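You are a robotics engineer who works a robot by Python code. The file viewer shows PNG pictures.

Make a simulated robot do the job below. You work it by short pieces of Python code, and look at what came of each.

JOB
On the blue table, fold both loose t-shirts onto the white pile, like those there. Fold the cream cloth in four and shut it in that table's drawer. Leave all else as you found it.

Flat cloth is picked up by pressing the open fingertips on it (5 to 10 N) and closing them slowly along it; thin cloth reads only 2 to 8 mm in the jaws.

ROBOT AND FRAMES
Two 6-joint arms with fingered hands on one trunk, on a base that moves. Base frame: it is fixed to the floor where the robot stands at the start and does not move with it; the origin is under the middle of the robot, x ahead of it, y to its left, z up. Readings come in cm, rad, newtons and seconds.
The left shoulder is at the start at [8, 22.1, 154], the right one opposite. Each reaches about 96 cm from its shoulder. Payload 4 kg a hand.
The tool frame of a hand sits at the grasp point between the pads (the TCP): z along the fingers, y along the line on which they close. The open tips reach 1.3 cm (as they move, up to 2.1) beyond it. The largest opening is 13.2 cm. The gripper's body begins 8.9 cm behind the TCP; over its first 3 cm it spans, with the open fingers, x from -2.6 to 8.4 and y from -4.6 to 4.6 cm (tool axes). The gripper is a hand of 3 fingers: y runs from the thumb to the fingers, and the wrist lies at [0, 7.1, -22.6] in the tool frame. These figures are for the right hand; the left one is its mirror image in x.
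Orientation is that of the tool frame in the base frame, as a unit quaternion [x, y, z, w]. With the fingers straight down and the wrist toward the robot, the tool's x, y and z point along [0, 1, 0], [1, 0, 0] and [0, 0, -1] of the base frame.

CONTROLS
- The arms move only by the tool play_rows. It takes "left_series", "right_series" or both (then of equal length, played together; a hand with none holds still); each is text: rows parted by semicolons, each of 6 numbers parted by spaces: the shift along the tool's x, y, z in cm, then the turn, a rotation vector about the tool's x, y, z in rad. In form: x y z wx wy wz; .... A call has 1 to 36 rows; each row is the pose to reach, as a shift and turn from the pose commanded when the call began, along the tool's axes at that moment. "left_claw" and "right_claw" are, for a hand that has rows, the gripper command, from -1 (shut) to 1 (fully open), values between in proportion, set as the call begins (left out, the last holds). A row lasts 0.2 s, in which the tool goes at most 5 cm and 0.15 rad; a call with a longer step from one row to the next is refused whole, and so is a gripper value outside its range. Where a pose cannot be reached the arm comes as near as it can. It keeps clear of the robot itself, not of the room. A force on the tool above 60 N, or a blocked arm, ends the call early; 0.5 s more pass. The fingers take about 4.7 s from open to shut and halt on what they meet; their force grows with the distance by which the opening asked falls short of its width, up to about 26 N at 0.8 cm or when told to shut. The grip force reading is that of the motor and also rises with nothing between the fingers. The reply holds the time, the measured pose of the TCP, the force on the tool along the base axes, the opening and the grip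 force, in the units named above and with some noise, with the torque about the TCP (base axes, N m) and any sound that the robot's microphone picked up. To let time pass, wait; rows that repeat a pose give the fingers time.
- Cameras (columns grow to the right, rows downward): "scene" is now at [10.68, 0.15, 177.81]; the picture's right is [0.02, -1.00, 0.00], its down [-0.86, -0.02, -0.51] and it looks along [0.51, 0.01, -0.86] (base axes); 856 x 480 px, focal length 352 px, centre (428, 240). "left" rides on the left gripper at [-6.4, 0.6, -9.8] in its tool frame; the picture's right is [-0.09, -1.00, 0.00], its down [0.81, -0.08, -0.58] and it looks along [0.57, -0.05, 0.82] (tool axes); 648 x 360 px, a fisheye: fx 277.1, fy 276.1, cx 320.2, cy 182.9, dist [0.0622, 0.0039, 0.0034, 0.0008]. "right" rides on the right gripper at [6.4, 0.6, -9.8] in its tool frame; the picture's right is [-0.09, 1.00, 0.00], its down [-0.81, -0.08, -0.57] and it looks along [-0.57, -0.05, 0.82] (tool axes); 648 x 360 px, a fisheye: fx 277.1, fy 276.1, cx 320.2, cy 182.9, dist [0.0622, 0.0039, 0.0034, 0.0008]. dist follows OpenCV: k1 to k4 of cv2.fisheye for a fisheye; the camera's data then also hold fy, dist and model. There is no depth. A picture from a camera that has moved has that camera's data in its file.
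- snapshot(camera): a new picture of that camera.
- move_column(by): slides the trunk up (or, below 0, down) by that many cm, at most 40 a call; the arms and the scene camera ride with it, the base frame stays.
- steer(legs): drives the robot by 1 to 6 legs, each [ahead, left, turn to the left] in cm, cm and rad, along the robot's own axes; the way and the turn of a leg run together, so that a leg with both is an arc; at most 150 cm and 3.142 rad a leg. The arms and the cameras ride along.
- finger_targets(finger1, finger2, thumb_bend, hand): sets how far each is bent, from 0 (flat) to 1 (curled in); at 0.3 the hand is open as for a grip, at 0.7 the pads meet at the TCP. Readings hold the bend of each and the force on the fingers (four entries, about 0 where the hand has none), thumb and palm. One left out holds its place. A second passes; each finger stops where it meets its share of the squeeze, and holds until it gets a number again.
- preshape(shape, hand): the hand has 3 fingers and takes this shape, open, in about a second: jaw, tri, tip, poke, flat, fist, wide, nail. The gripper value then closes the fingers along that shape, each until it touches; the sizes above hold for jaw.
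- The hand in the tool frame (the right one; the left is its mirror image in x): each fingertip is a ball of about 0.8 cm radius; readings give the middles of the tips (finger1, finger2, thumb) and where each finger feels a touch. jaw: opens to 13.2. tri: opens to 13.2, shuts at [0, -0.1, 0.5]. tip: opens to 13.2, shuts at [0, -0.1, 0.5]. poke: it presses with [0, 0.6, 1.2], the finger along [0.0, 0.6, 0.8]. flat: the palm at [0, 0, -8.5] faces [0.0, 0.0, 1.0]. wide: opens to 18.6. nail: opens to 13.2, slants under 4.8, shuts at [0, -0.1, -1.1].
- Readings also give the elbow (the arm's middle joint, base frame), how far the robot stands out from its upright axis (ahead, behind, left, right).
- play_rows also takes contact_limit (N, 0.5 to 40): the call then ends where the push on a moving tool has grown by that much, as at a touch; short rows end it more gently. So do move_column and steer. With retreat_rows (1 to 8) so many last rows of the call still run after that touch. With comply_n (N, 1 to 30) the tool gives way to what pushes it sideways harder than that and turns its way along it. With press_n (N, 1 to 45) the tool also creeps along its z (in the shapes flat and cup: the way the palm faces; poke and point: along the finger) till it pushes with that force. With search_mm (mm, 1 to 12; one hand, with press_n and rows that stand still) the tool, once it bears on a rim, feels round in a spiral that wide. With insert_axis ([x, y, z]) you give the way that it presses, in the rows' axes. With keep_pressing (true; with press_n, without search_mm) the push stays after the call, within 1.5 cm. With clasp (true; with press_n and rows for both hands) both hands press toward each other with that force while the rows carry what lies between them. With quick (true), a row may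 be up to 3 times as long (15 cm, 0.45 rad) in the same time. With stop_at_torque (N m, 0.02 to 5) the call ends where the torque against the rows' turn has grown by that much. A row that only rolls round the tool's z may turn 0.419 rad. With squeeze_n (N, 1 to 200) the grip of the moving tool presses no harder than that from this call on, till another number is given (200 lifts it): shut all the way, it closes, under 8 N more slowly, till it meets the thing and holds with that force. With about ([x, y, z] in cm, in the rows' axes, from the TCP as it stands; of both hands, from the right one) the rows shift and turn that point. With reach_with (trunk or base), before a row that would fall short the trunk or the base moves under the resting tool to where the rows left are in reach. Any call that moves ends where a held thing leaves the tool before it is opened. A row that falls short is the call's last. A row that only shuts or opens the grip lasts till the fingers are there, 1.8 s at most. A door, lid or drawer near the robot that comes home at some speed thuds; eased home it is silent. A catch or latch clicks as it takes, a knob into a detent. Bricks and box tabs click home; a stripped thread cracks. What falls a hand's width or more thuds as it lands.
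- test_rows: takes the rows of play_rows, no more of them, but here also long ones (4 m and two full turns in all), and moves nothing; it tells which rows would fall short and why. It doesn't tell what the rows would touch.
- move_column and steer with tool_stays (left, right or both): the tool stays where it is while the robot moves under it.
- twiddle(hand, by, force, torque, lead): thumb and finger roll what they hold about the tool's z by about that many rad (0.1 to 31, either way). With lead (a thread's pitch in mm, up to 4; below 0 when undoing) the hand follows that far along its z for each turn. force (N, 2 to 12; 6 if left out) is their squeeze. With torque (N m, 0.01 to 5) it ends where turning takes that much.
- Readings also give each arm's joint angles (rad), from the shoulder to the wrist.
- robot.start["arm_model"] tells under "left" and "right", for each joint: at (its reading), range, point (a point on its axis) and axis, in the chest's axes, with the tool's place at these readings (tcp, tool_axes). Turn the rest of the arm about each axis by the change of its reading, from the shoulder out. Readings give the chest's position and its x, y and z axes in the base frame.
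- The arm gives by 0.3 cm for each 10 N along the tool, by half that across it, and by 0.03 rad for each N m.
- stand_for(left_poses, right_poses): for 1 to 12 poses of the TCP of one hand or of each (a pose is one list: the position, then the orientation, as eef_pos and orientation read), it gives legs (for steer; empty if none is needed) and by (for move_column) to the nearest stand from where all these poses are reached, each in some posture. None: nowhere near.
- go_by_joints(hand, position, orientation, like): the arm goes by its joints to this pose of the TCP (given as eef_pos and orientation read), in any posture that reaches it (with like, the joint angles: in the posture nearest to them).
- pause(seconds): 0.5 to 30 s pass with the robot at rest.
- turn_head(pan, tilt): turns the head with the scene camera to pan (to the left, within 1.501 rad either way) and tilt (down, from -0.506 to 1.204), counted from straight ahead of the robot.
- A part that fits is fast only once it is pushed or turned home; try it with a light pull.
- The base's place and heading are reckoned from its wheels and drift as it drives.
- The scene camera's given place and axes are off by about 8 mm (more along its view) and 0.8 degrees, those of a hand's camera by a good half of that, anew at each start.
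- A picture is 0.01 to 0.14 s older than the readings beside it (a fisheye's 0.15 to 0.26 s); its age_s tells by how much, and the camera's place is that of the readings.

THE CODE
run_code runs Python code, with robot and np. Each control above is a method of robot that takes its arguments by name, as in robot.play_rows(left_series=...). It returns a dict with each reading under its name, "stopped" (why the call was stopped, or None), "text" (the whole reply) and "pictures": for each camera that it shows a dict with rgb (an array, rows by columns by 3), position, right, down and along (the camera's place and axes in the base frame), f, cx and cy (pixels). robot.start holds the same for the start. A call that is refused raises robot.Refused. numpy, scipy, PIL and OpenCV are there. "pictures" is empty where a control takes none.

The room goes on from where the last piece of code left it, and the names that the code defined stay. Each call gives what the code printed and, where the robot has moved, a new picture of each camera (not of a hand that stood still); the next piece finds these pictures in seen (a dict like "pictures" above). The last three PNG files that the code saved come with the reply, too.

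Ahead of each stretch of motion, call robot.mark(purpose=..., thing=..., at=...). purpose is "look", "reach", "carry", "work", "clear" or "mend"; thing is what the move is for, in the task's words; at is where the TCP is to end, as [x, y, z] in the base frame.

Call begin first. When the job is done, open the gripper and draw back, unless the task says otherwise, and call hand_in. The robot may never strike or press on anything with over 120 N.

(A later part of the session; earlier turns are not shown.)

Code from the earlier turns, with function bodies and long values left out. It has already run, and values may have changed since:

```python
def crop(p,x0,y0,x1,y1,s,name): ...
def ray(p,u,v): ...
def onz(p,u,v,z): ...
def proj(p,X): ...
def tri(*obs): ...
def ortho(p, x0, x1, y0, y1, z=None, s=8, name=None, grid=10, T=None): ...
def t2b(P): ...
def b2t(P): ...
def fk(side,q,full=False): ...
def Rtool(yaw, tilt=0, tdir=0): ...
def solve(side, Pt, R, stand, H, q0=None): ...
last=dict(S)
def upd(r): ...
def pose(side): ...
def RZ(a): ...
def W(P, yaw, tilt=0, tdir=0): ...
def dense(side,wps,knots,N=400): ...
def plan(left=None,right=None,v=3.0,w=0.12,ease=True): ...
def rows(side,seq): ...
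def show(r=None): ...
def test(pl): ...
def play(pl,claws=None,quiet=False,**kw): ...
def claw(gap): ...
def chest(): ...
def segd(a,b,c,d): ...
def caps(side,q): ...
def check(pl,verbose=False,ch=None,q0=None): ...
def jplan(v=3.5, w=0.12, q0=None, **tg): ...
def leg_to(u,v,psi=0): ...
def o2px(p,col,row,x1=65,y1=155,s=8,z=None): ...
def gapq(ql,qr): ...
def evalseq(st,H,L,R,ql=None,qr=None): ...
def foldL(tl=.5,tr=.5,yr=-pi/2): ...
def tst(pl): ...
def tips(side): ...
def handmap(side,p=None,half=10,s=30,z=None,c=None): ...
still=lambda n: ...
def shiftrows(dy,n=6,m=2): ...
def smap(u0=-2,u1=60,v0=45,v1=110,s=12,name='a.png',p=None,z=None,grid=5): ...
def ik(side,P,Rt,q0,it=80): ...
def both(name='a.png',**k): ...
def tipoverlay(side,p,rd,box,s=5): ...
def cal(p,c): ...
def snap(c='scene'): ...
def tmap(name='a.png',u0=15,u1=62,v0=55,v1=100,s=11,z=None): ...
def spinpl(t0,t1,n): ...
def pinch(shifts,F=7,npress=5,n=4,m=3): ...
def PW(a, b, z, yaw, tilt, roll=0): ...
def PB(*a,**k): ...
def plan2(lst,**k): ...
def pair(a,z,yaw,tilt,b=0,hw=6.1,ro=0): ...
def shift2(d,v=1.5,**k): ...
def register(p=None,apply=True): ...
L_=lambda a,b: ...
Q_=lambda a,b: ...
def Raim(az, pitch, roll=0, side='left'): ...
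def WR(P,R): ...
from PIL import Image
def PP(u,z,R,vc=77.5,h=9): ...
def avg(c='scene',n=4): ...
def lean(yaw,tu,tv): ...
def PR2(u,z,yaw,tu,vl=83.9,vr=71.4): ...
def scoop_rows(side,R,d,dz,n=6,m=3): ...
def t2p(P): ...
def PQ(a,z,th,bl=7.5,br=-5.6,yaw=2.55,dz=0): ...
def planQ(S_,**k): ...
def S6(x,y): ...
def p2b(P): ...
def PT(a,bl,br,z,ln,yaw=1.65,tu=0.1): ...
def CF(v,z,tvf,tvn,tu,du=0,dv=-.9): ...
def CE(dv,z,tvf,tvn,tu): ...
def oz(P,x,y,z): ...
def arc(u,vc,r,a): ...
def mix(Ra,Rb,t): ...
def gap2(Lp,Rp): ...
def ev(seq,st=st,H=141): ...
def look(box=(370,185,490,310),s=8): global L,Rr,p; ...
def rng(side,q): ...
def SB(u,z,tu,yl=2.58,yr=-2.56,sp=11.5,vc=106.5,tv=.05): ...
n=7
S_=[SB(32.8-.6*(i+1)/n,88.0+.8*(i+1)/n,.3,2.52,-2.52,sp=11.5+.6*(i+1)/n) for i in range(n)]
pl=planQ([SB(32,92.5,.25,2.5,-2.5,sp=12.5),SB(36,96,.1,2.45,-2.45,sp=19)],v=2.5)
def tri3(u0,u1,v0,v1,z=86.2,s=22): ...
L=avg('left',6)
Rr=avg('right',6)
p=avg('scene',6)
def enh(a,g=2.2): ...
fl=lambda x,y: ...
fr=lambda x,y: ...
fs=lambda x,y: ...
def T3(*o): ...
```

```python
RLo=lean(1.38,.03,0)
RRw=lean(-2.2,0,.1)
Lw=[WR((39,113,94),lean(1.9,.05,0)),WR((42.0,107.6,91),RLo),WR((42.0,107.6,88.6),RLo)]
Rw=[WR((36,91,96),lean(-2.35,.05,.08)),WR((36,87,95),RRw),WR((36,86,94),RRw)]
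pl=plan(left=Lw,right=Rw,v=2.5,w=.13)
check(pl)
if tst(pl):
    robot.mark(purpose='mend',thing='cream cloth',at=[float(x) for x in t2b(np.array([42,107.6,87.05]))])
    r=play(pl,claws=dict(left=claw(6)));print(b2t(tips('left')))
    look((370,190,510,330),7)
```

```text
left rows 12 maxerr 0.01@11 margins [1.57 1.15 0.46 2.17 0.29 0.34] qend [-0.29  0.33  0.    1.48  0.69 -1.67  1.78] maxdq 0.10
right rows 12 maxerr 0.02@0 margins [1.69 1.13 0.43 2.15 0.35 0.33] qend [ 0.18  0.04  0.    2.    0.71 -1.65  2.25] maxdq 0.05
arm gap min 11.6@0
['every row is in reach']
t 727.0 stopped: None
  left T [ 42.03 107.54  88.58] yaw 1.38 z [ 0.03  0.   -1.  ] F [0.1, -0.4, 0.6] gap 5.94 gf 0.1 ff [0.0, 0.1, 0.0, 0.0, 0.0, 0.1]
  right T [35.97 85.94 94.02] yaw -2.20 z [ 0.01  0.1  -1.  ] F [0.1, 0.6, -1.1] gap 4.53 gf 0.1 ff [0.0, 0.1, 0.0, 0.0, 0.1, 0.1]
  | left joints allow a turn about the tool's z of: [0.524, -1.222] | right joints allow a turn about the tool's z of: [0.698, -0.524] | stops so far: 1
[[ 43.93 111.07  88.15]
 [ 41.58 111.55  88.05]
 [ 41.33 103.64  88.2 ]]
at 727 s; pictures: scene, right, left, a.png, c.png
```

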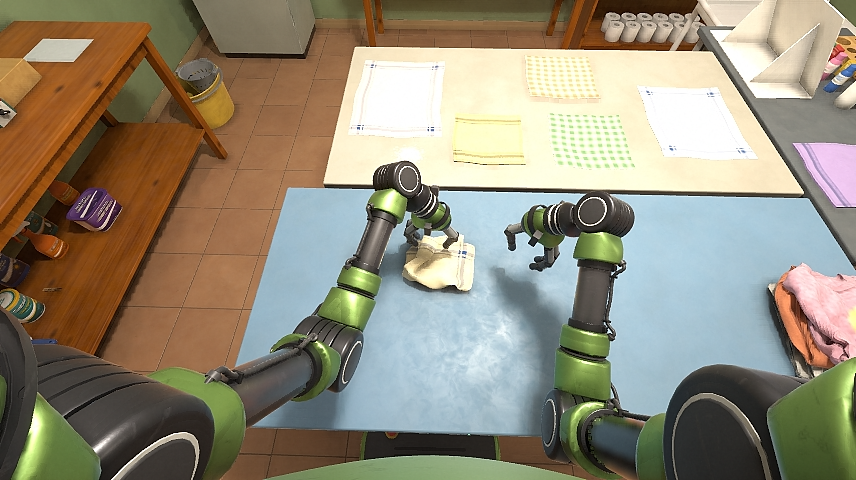

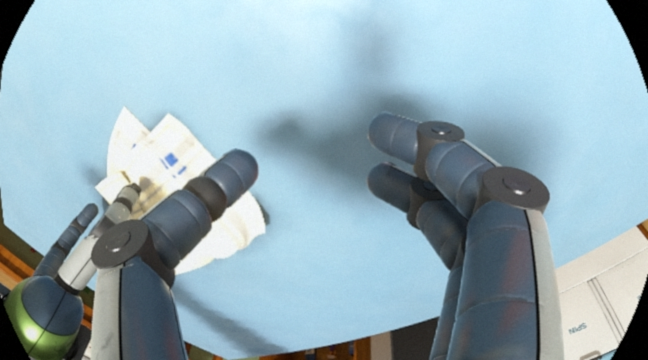

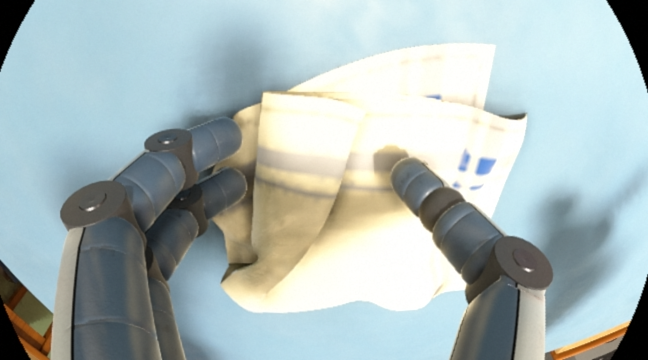

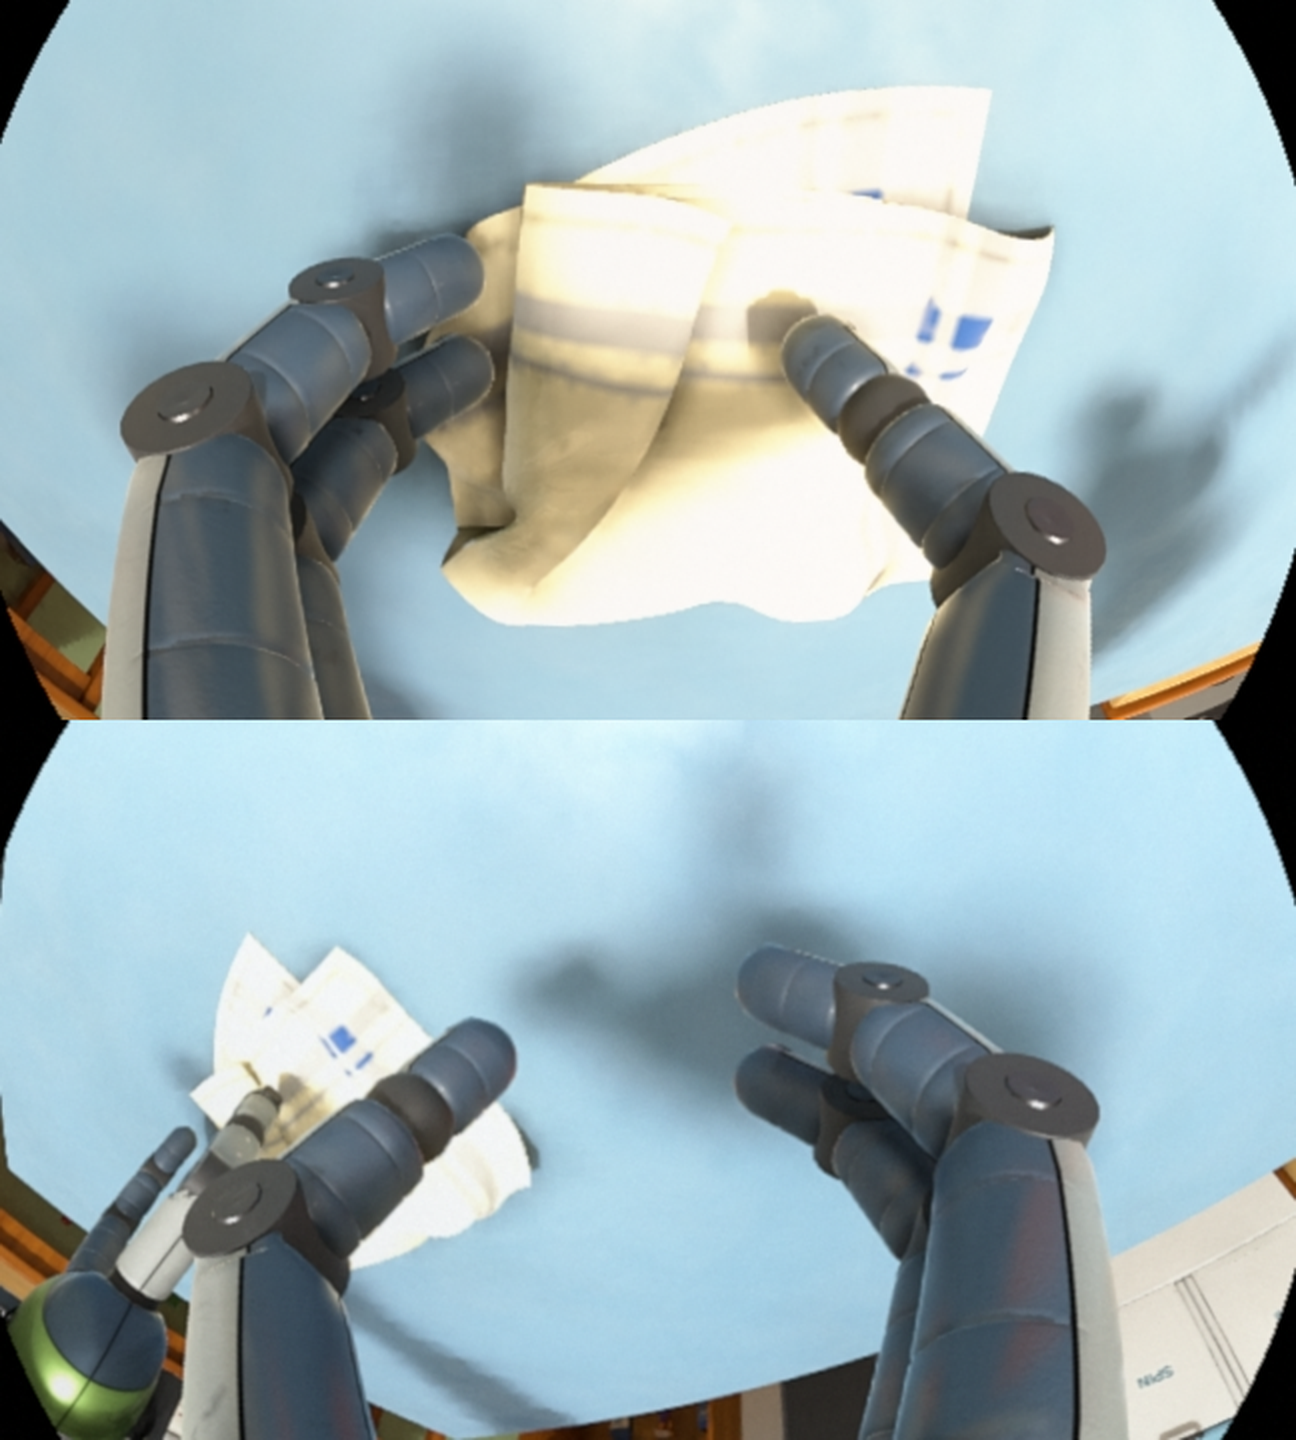

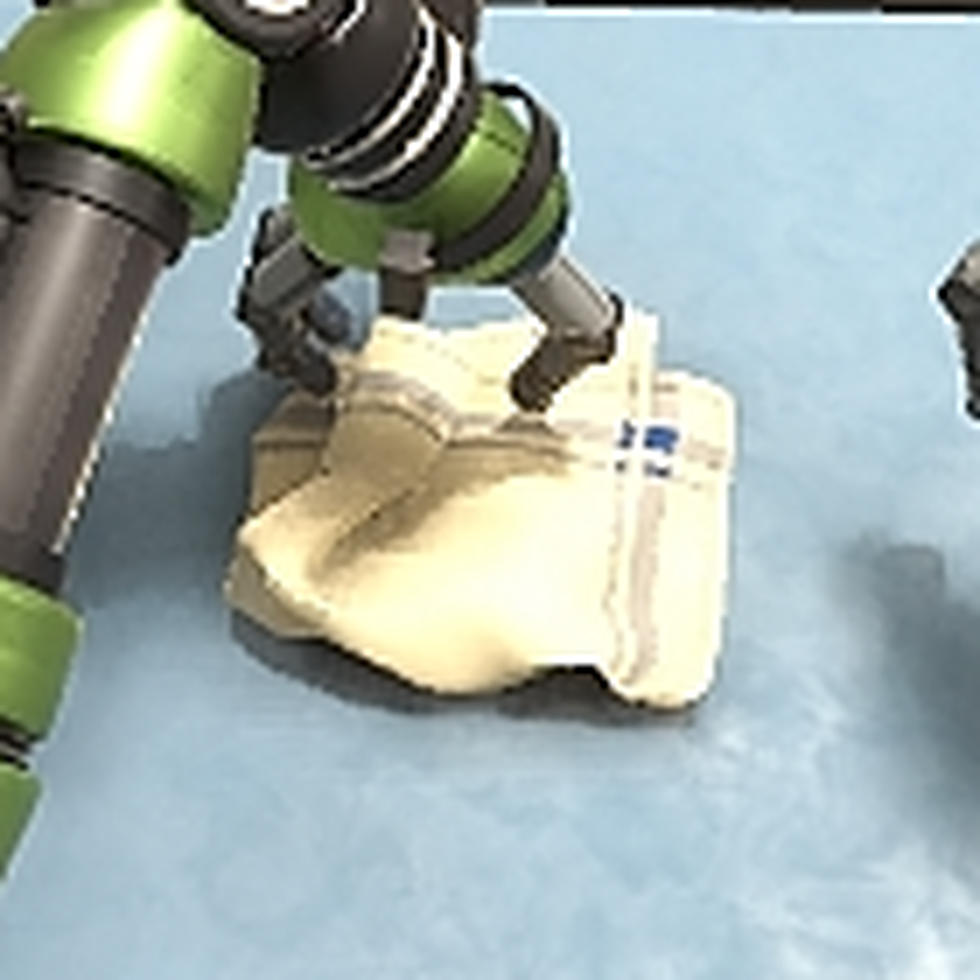

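```python
RLo=lean(1.38,.0,.04)
r=play(plan(left=[WR((41.8,107.3,87.15),RLo)],v=.6),quiet=True);print(b2t(tips('left')),last['left_contact_force'])
n=10
pl={'left':[WR((41.8+.2*(i+1)/n,107.3+1.1*(i+1)/n,87.15-.05*(i+1)/n),RLo) for i in range(n)]+[WR((42.0,108.4,87.1),RLo)]*3}
r=play(pl,claws=dict(left=-1))
r=play(plan(left=[WR((41.8,108.4,88.5),RLo),WR((41.0,108.6,91.2),RLo)],v=1.1))
look((370,190,510,330),7)
```

```text
[[ 43.73 110.84  86.77]
 [ 41.38 111.32  86.76]
 [ 41.13 103.41  86.63]] [0.3, -0.1, 0.8]
t 731.4 stopped: None
  left T [ 41.96 108.4   87.16] yaw 1.38 z [-0.    0.05 -1.  ] F [0.3, -0.4, 1.1] gap 0.0 gf 26.2 ff [0.0, 0.0, 0.0, 0.0, 0.0, 0.0]
  right T [35.97 85.94 94.02] yaw -2.20 z [ 0.01  0.1  -1.  ] F [-0.2, 0.6, -1.5] gap 4.53 gf 0.1 ff [0.1, 0.0, 0.0, 0.0, 0.0, 0.0]
  | left_mean force: [0.3, -0.21, 0.98] | right_mean force: [0.1, 0.62, -1.18] | left joints allow a turn about the tool's z of: [0.524, -1.222] | stops so far: 1
t 733.0 stopped: None
  left T [ 41.01 108.59  91.14] yaw 1.38 z [-0.    0.04 -1.  ] F [0.4, -0.2, 0.3] gap 0.0 gf 26.0 ff [0.1, 0.0, 0.1, 0.0, 0.0, 0.0]
  right T [35.97 85.95 94.03] yaw -2.20 z [ 0.01  0.1  -1.  ] F [0.2, 0.5, -1.1] gap 4.53 gf 0.0 ff [0.1, 0.0, 0.1, 0.1, 0.0, 0.0]
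  | left joints allow a turn about the tool's z of: [0.349, -1.222] | stops so far: 1
at 733 s; pictures: scene, left, a.png, c.png
```

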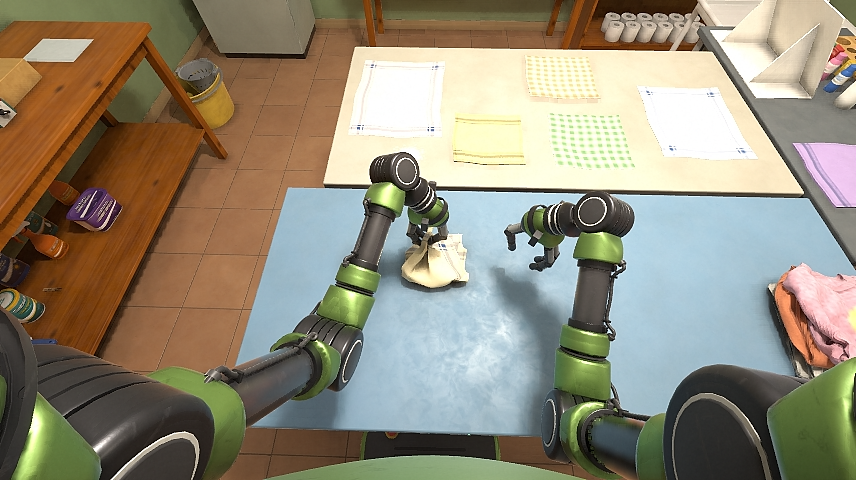

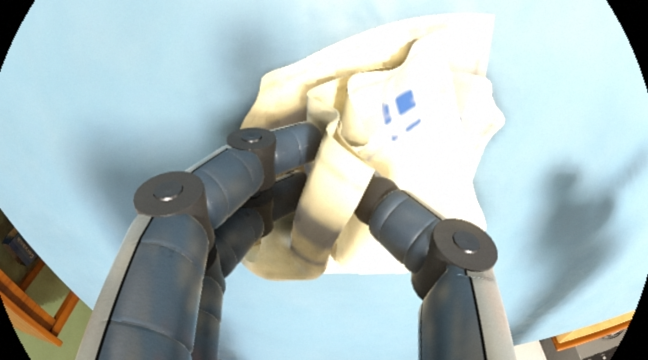

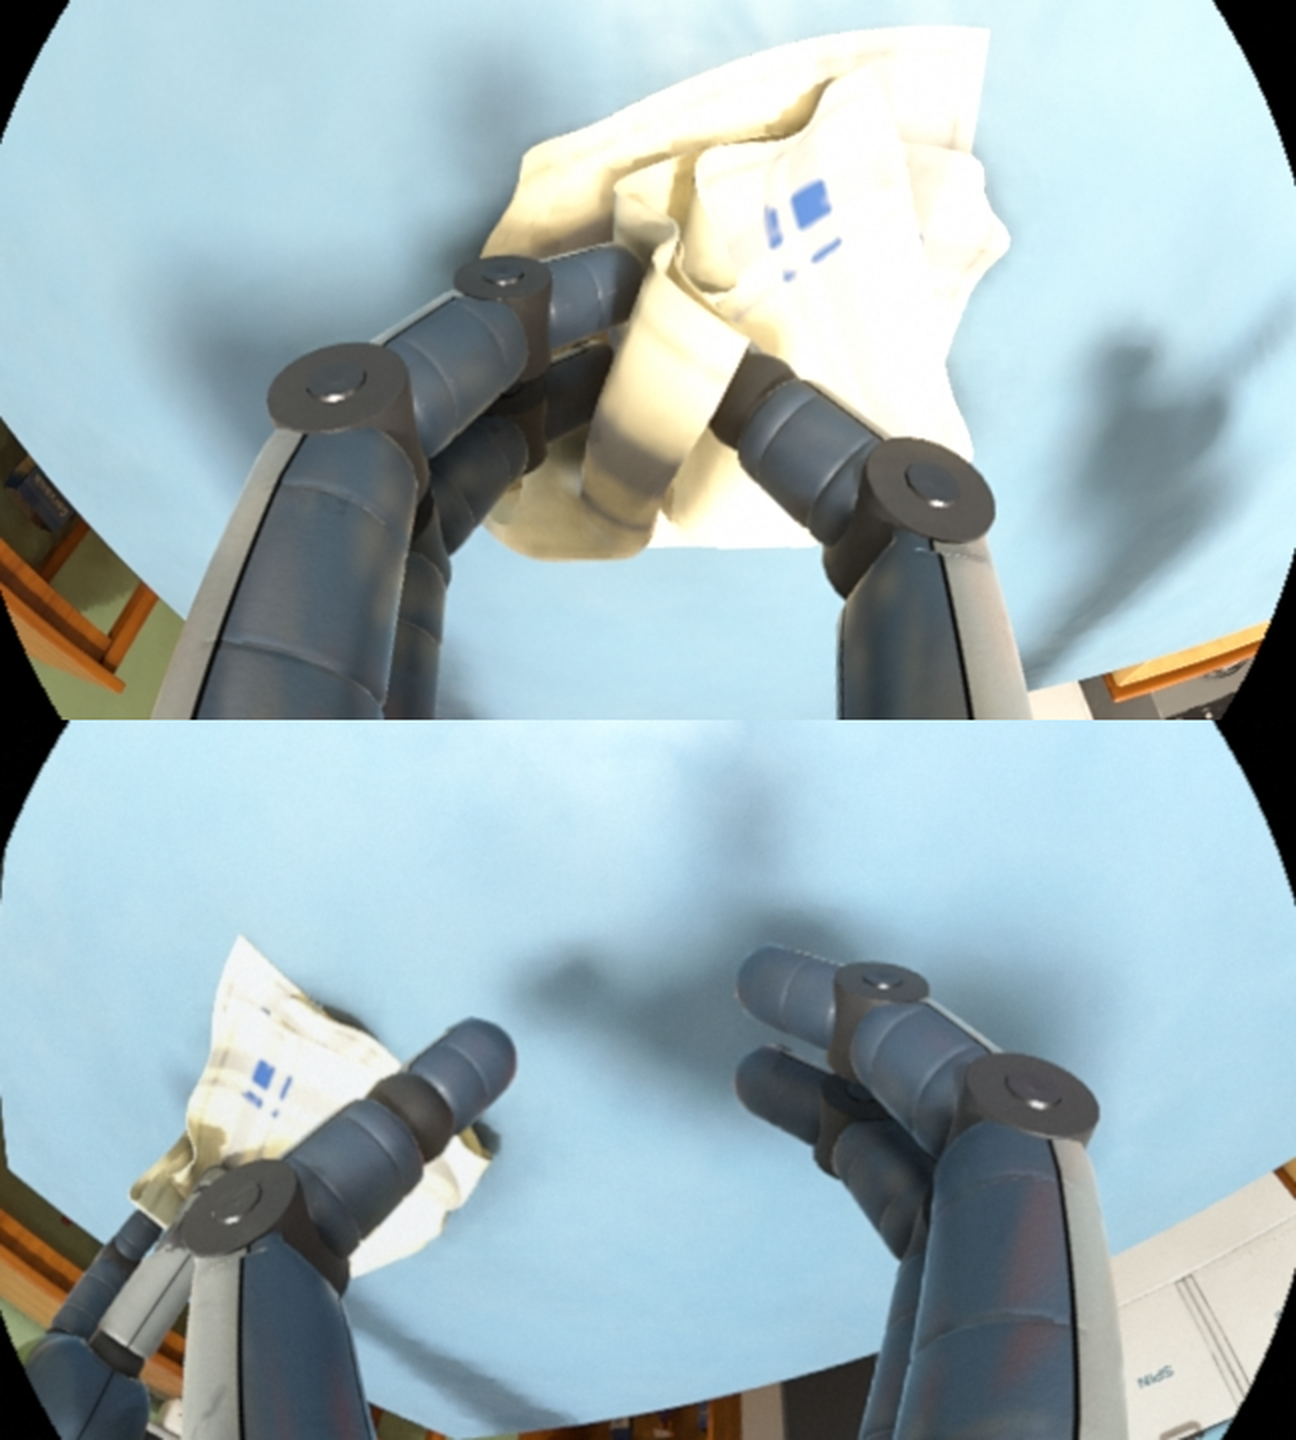

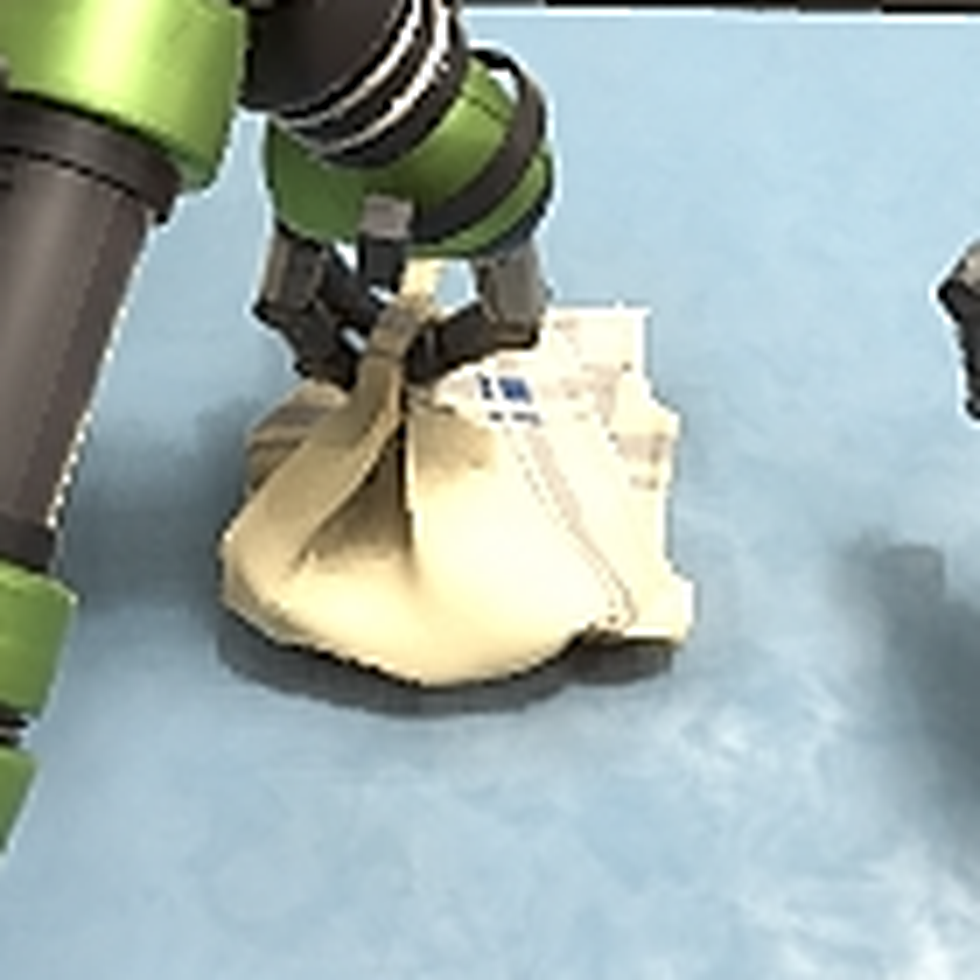

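```python
Lw=[WR((38.5,108.5,95),lean(1.4,0,.03)),WR((33,108,98.3),lean(1.45,-.05,0)),WR((27,107.5,97.2),lean(1.5,-.05,0)),WR((22,107.5,93),lean(1.55,-.03,0)),WR((19.3,107.8,89.5),lean(1.57,0,0)),WR((18.2,108,88.0),lean(1.57,0,0))]
pl=plan(left=Lw,v=1.8)
check(pl)
if tst(pl):
    robot.mark(purpose='mend',thing='cream cloth',at=[float(x) for x in Lw[-1][0]])
    r=play(pl)
    look((370,215,510,355),7)
```

```text
left rows 19 maxerr 0.01@0 margins [1.34 0.87 0.39 2.11 0.09 0.77] qend [-0.53 -0.28  0.    2.16  0.59 -1.49  2.17] maxdq 0.07
arm gap min 14.4@4
['every row is in reach']
t 737.2 stopped: None
  left T [ 18.21 108.05  88.04] yaw 1.57 z [ 0. -0. -1.] F [0.4, -0.4, 1.0] gap 0.0 gf 26.3 ff [0.1, 0.0, 0.0, 0.0, 0.0, 0.1]
  right T [35.97 85.96 94.03] yaw -2.20 z [ 0.01  0.1  -1.  ] F [0.1, 0.7, -1.1] gap 4.53 gf 0.0 ff [0.0, 0.0, 0.1, 0.1, 0.0, 0.0]
  | left joints allow a turn about the tool's z of: [0.698, -0.698] | stops so far: 1
at 737 s; pictures: scene, left, a.png, c.png
```

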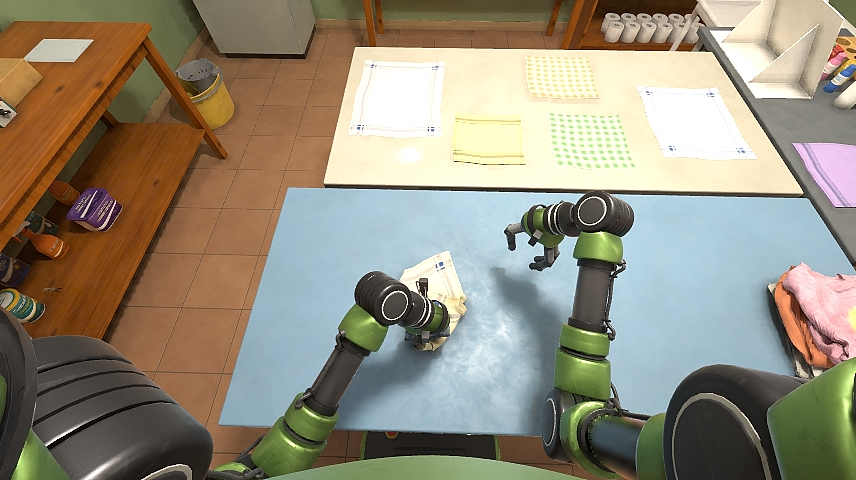

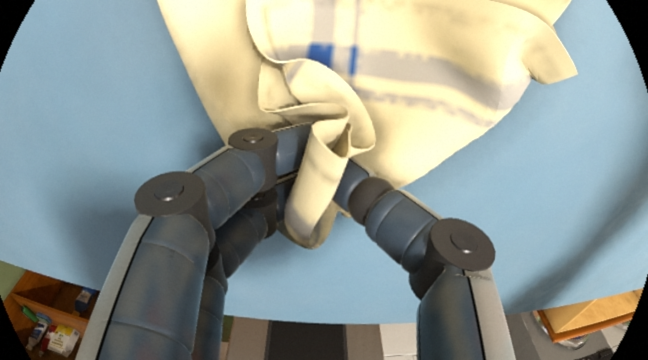

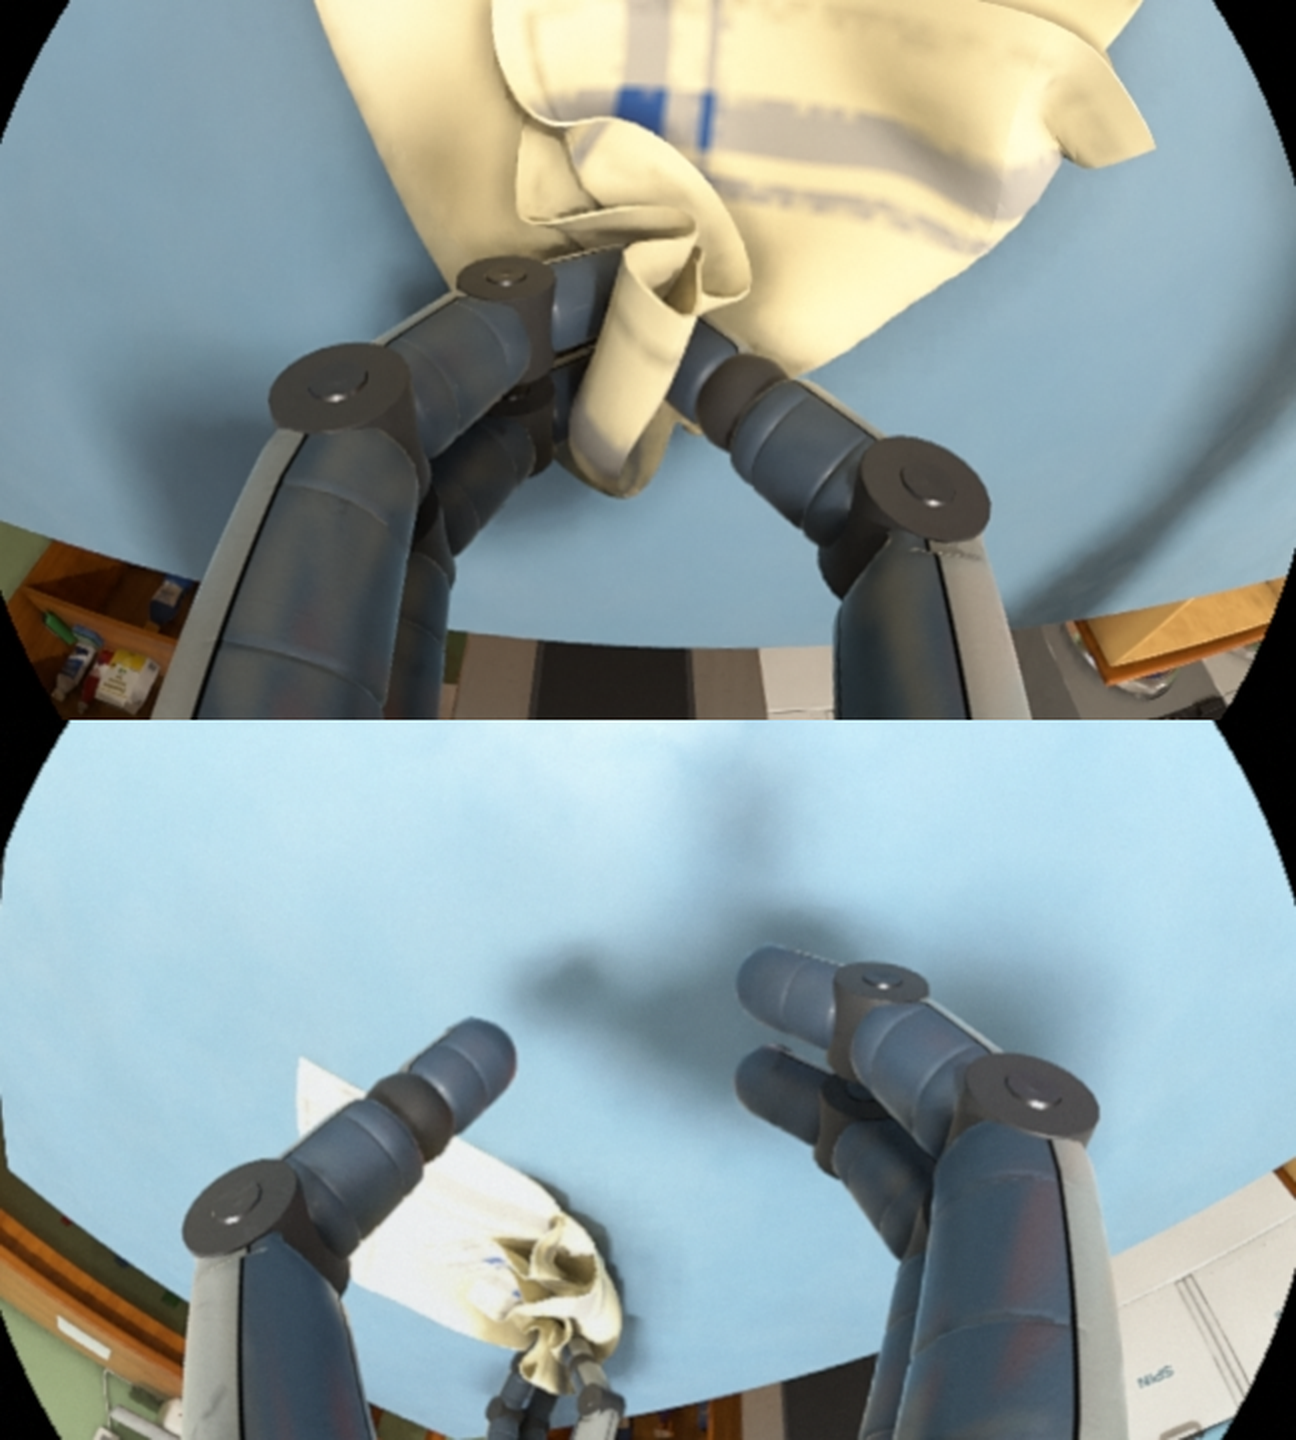

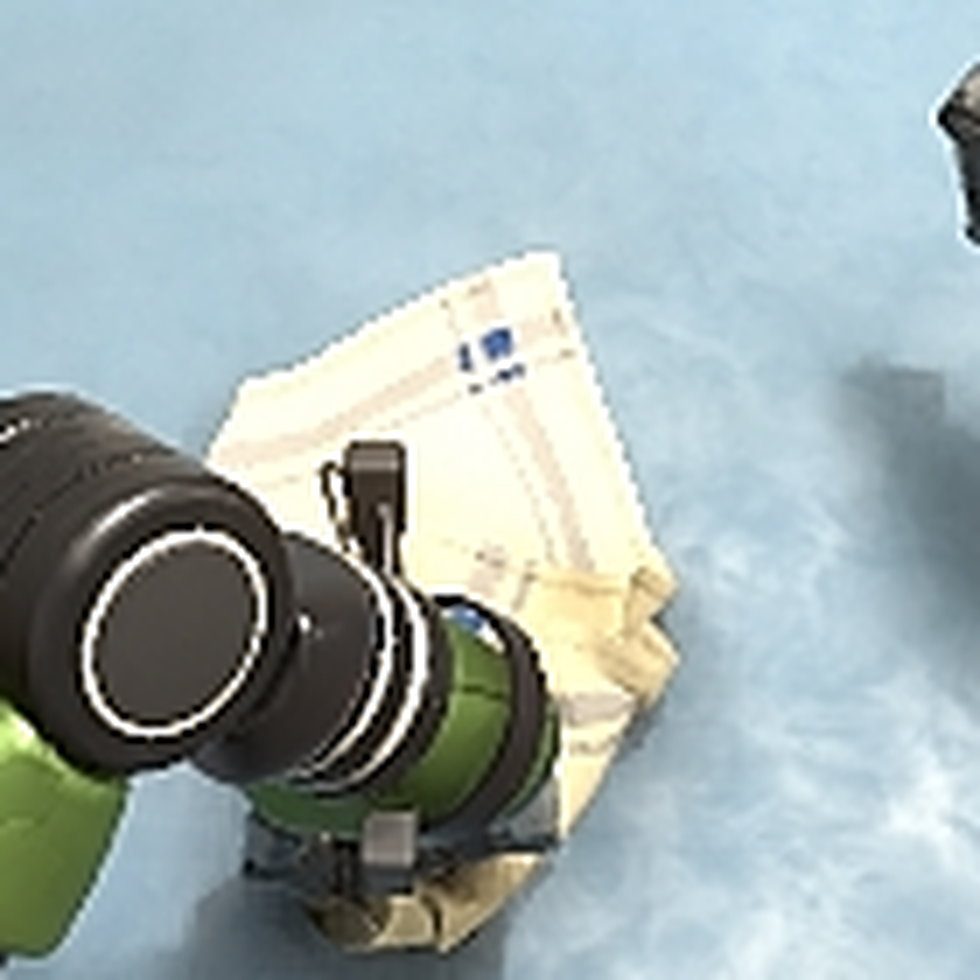

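```python
robot.mark(purpose='clear',thing='cream cloth',at=[float(x) for x in t2b(np.array([34,122,95]))])
n=7
pl={'left':[WR((18.2-1.0*(i+1)/n,108,88.0+1.0*(i+1)/n),lean(1.57,0,0)) for i in range(n)]}
r=play(pl,claws=dict(left=claw(5)),quiet=True)
pl=plan(left=[WR((17.5,108.5,94),lean(1.6,0,0)),WR((24,116,96),lean(1.8,0,-.05)),WR((33,122,96),lean(2.0,0,-.1))],v=3)
check(pl);r=play(pl)
look((370,225,510,365),7)
tri3(12,46,91,121,s=20)
```

```text
left rows 11 maxerr 0.01@10 margins [1.32 0.86 0.22 2.11 0.26 0.7 ] qend [ 0.05  0.01  0.    2.1   0.75 -1.73  2.23] maxdq 0.10
arm gap min 18.3@1
t 741.6 stopped: None
  left T [ 33.04 121.95  95.96] yaw 2.00 z [-0.01 -0.1  -1.  ] F [0.6, -0.6, 0.6] gap 5.13 gf 0.0 ff [0.0, 0.0, 0.0, 0.0, 0.0, 0.1]
  right T [35.98 85.97 94.03] yaw -2.20 z [ 0.01  0.1  -1.  ] F [0.3, 0.4, -1.3] gap 4.53 gf 0.1 ff [0.0, 0.0, 0.0, 0.0, 0.1, 0.1]
  | left joints allow a turn about the tool's z of: [0.349, -0.698] | stops so far: 1
at 742 s; pictures: scene, left, a.png, c.png, b.png
```

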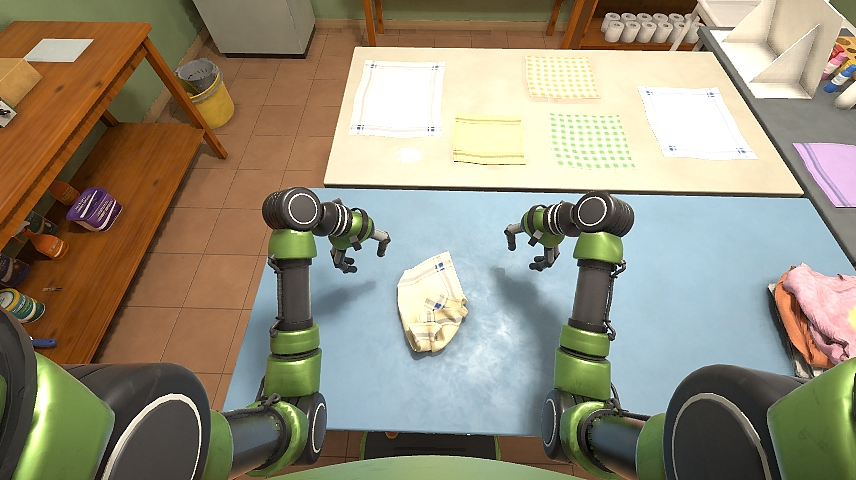

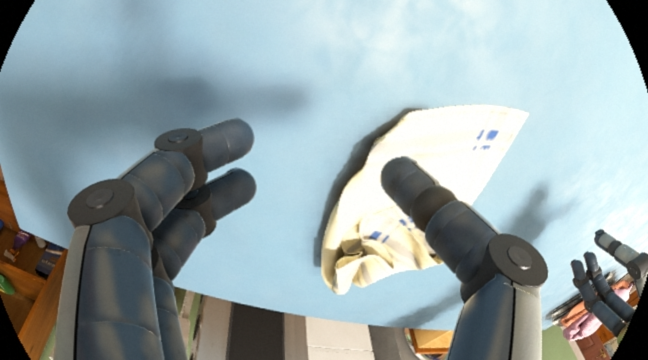

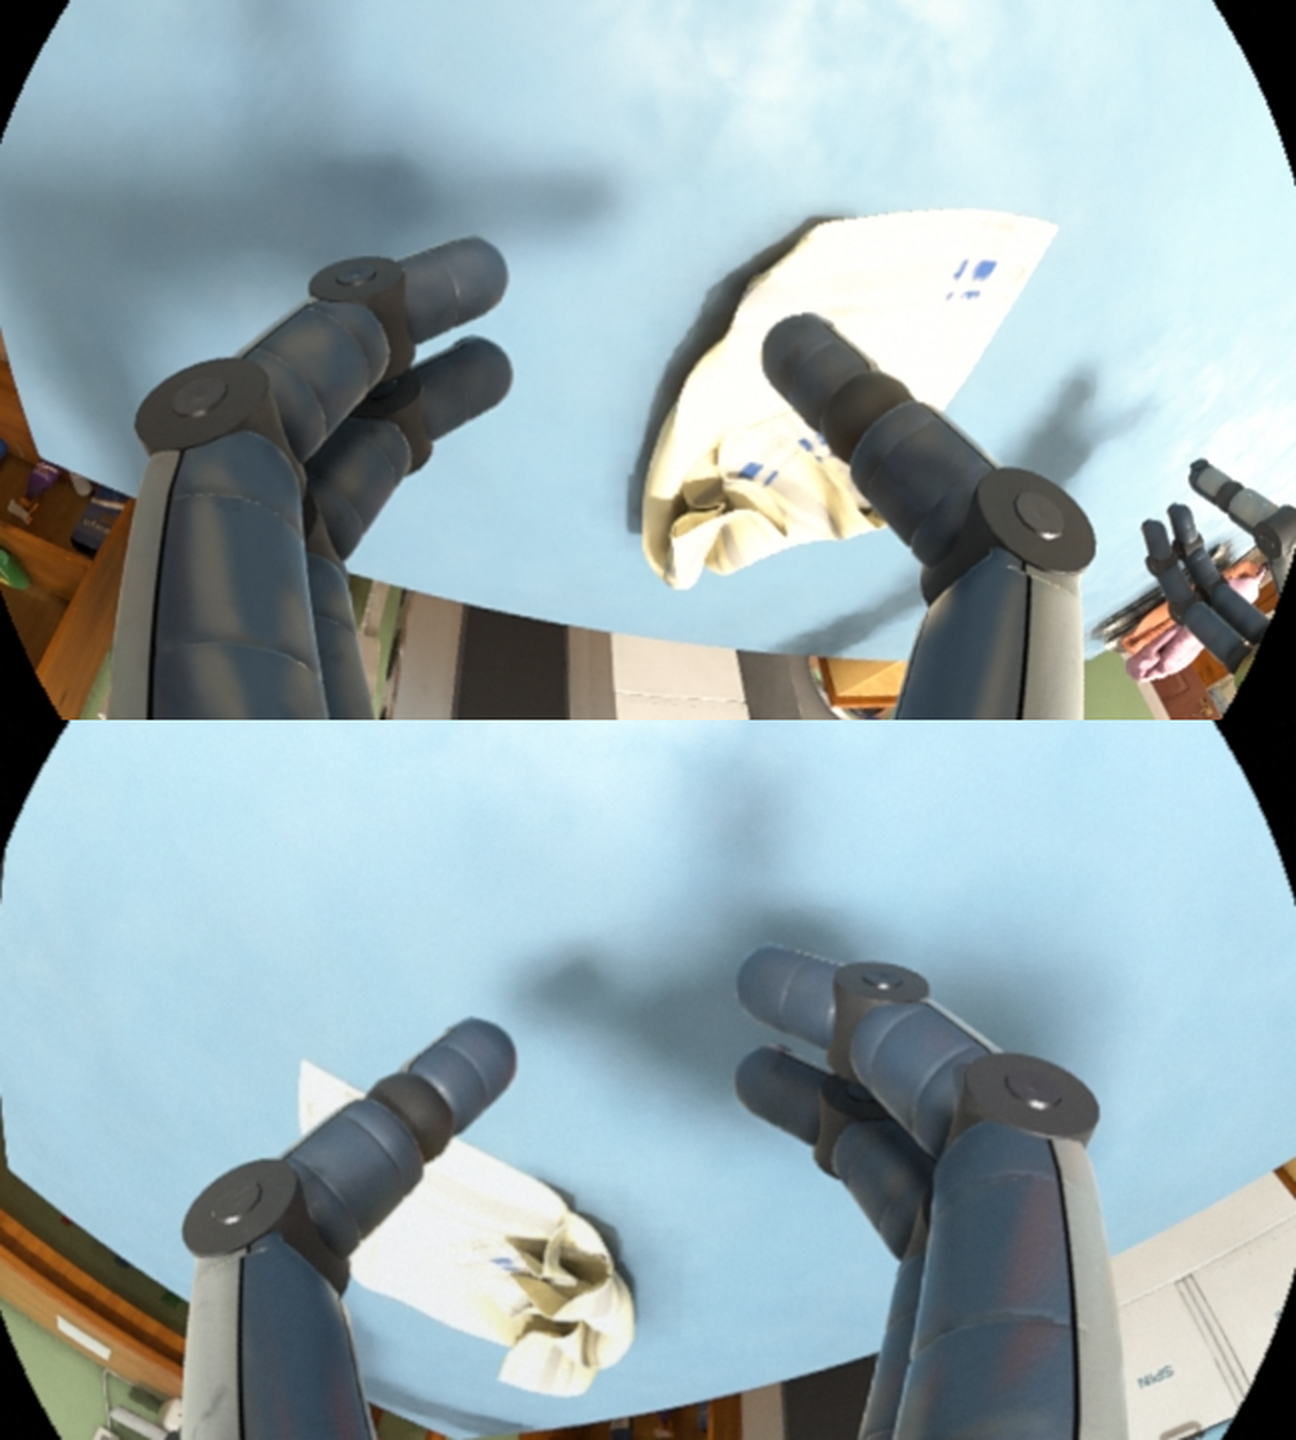

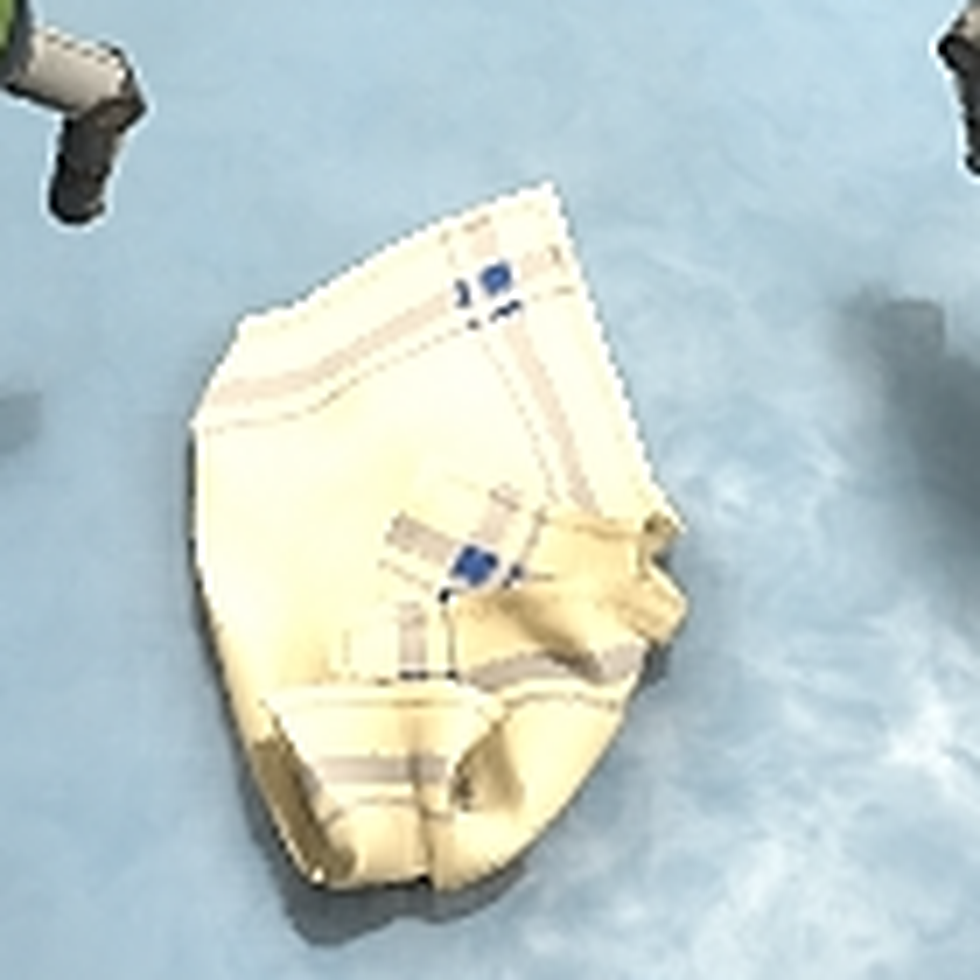

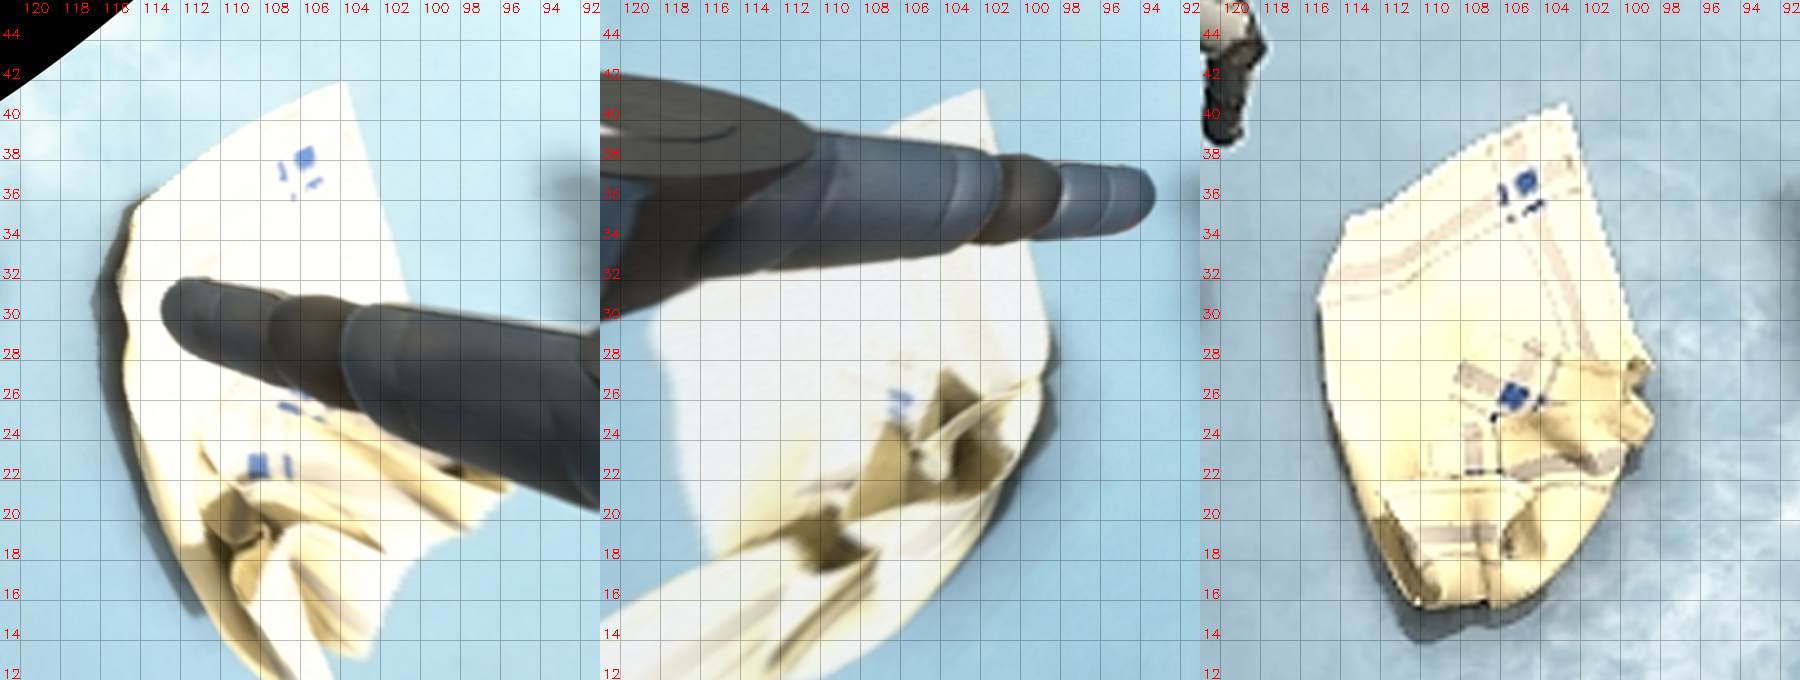

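```python
RRa=lean(-2.54,-.025,-.015)
Rw=[WR((36.5,97,93),lean(-2.42,-.01,.03)),WR((37.3,103.9,90),RRa),WR((37.3,104.0,87.2),RRa)]
pl=plan(right=Rw,v=2.6)
check(pl)
if tst(pl):
    robot.mark(purpose='mend',thing='cream cloth',at=[float(x) for x in Rw[-1][0]])
    r=play(pl,claws=dict(right=claw(4.3)));print(b2t(tips('right')))
    Rr=avg('right',2)
    Image.fromarray(handmap('right',p=Rr,half=9,s=40,z=85.6)).save('a.png')
```

```text
right rows 11 maxerr 0.01@10 margins [1.47 1.16 0.53 2.18 0.38 0.06] qend [-0.4   0.07  0.    1.79  0.13 -1.2   2.94] maxdq 0.10
arm gap min 10.8@9
['every row is in reach']
t 744.3 stopped: None
  left T [ 33.03 122.    95.95] yaw 2.00 z [-0.01 -0.1  -1.  ] F [0.3, -0.8, 0.4] gap 5.13 gf 0.1 ff [0.1, 0.0, 0.0, 0.1, 0.0, 0.1]
  right T [ 37.35 104.04  87.18] yaw -2.54 z [-0.03 -0.01 -1.  ] F [-0.2, -0.1, -0.4] gap 4.33 gf 0.1 ff [0.1, 0.0, 0.0, 0.1, 0.1, 0.0]
  | right joints allow a turn about the tool's z of: [0.0, -1.571] | stops so far: 1
[[ 35.6  101.43  86.78]
 [ 34.26 103.41  86.84]
 [ 39.81 105.69  86.67]]
at 744 s; pictures: scene, right, a.png
```

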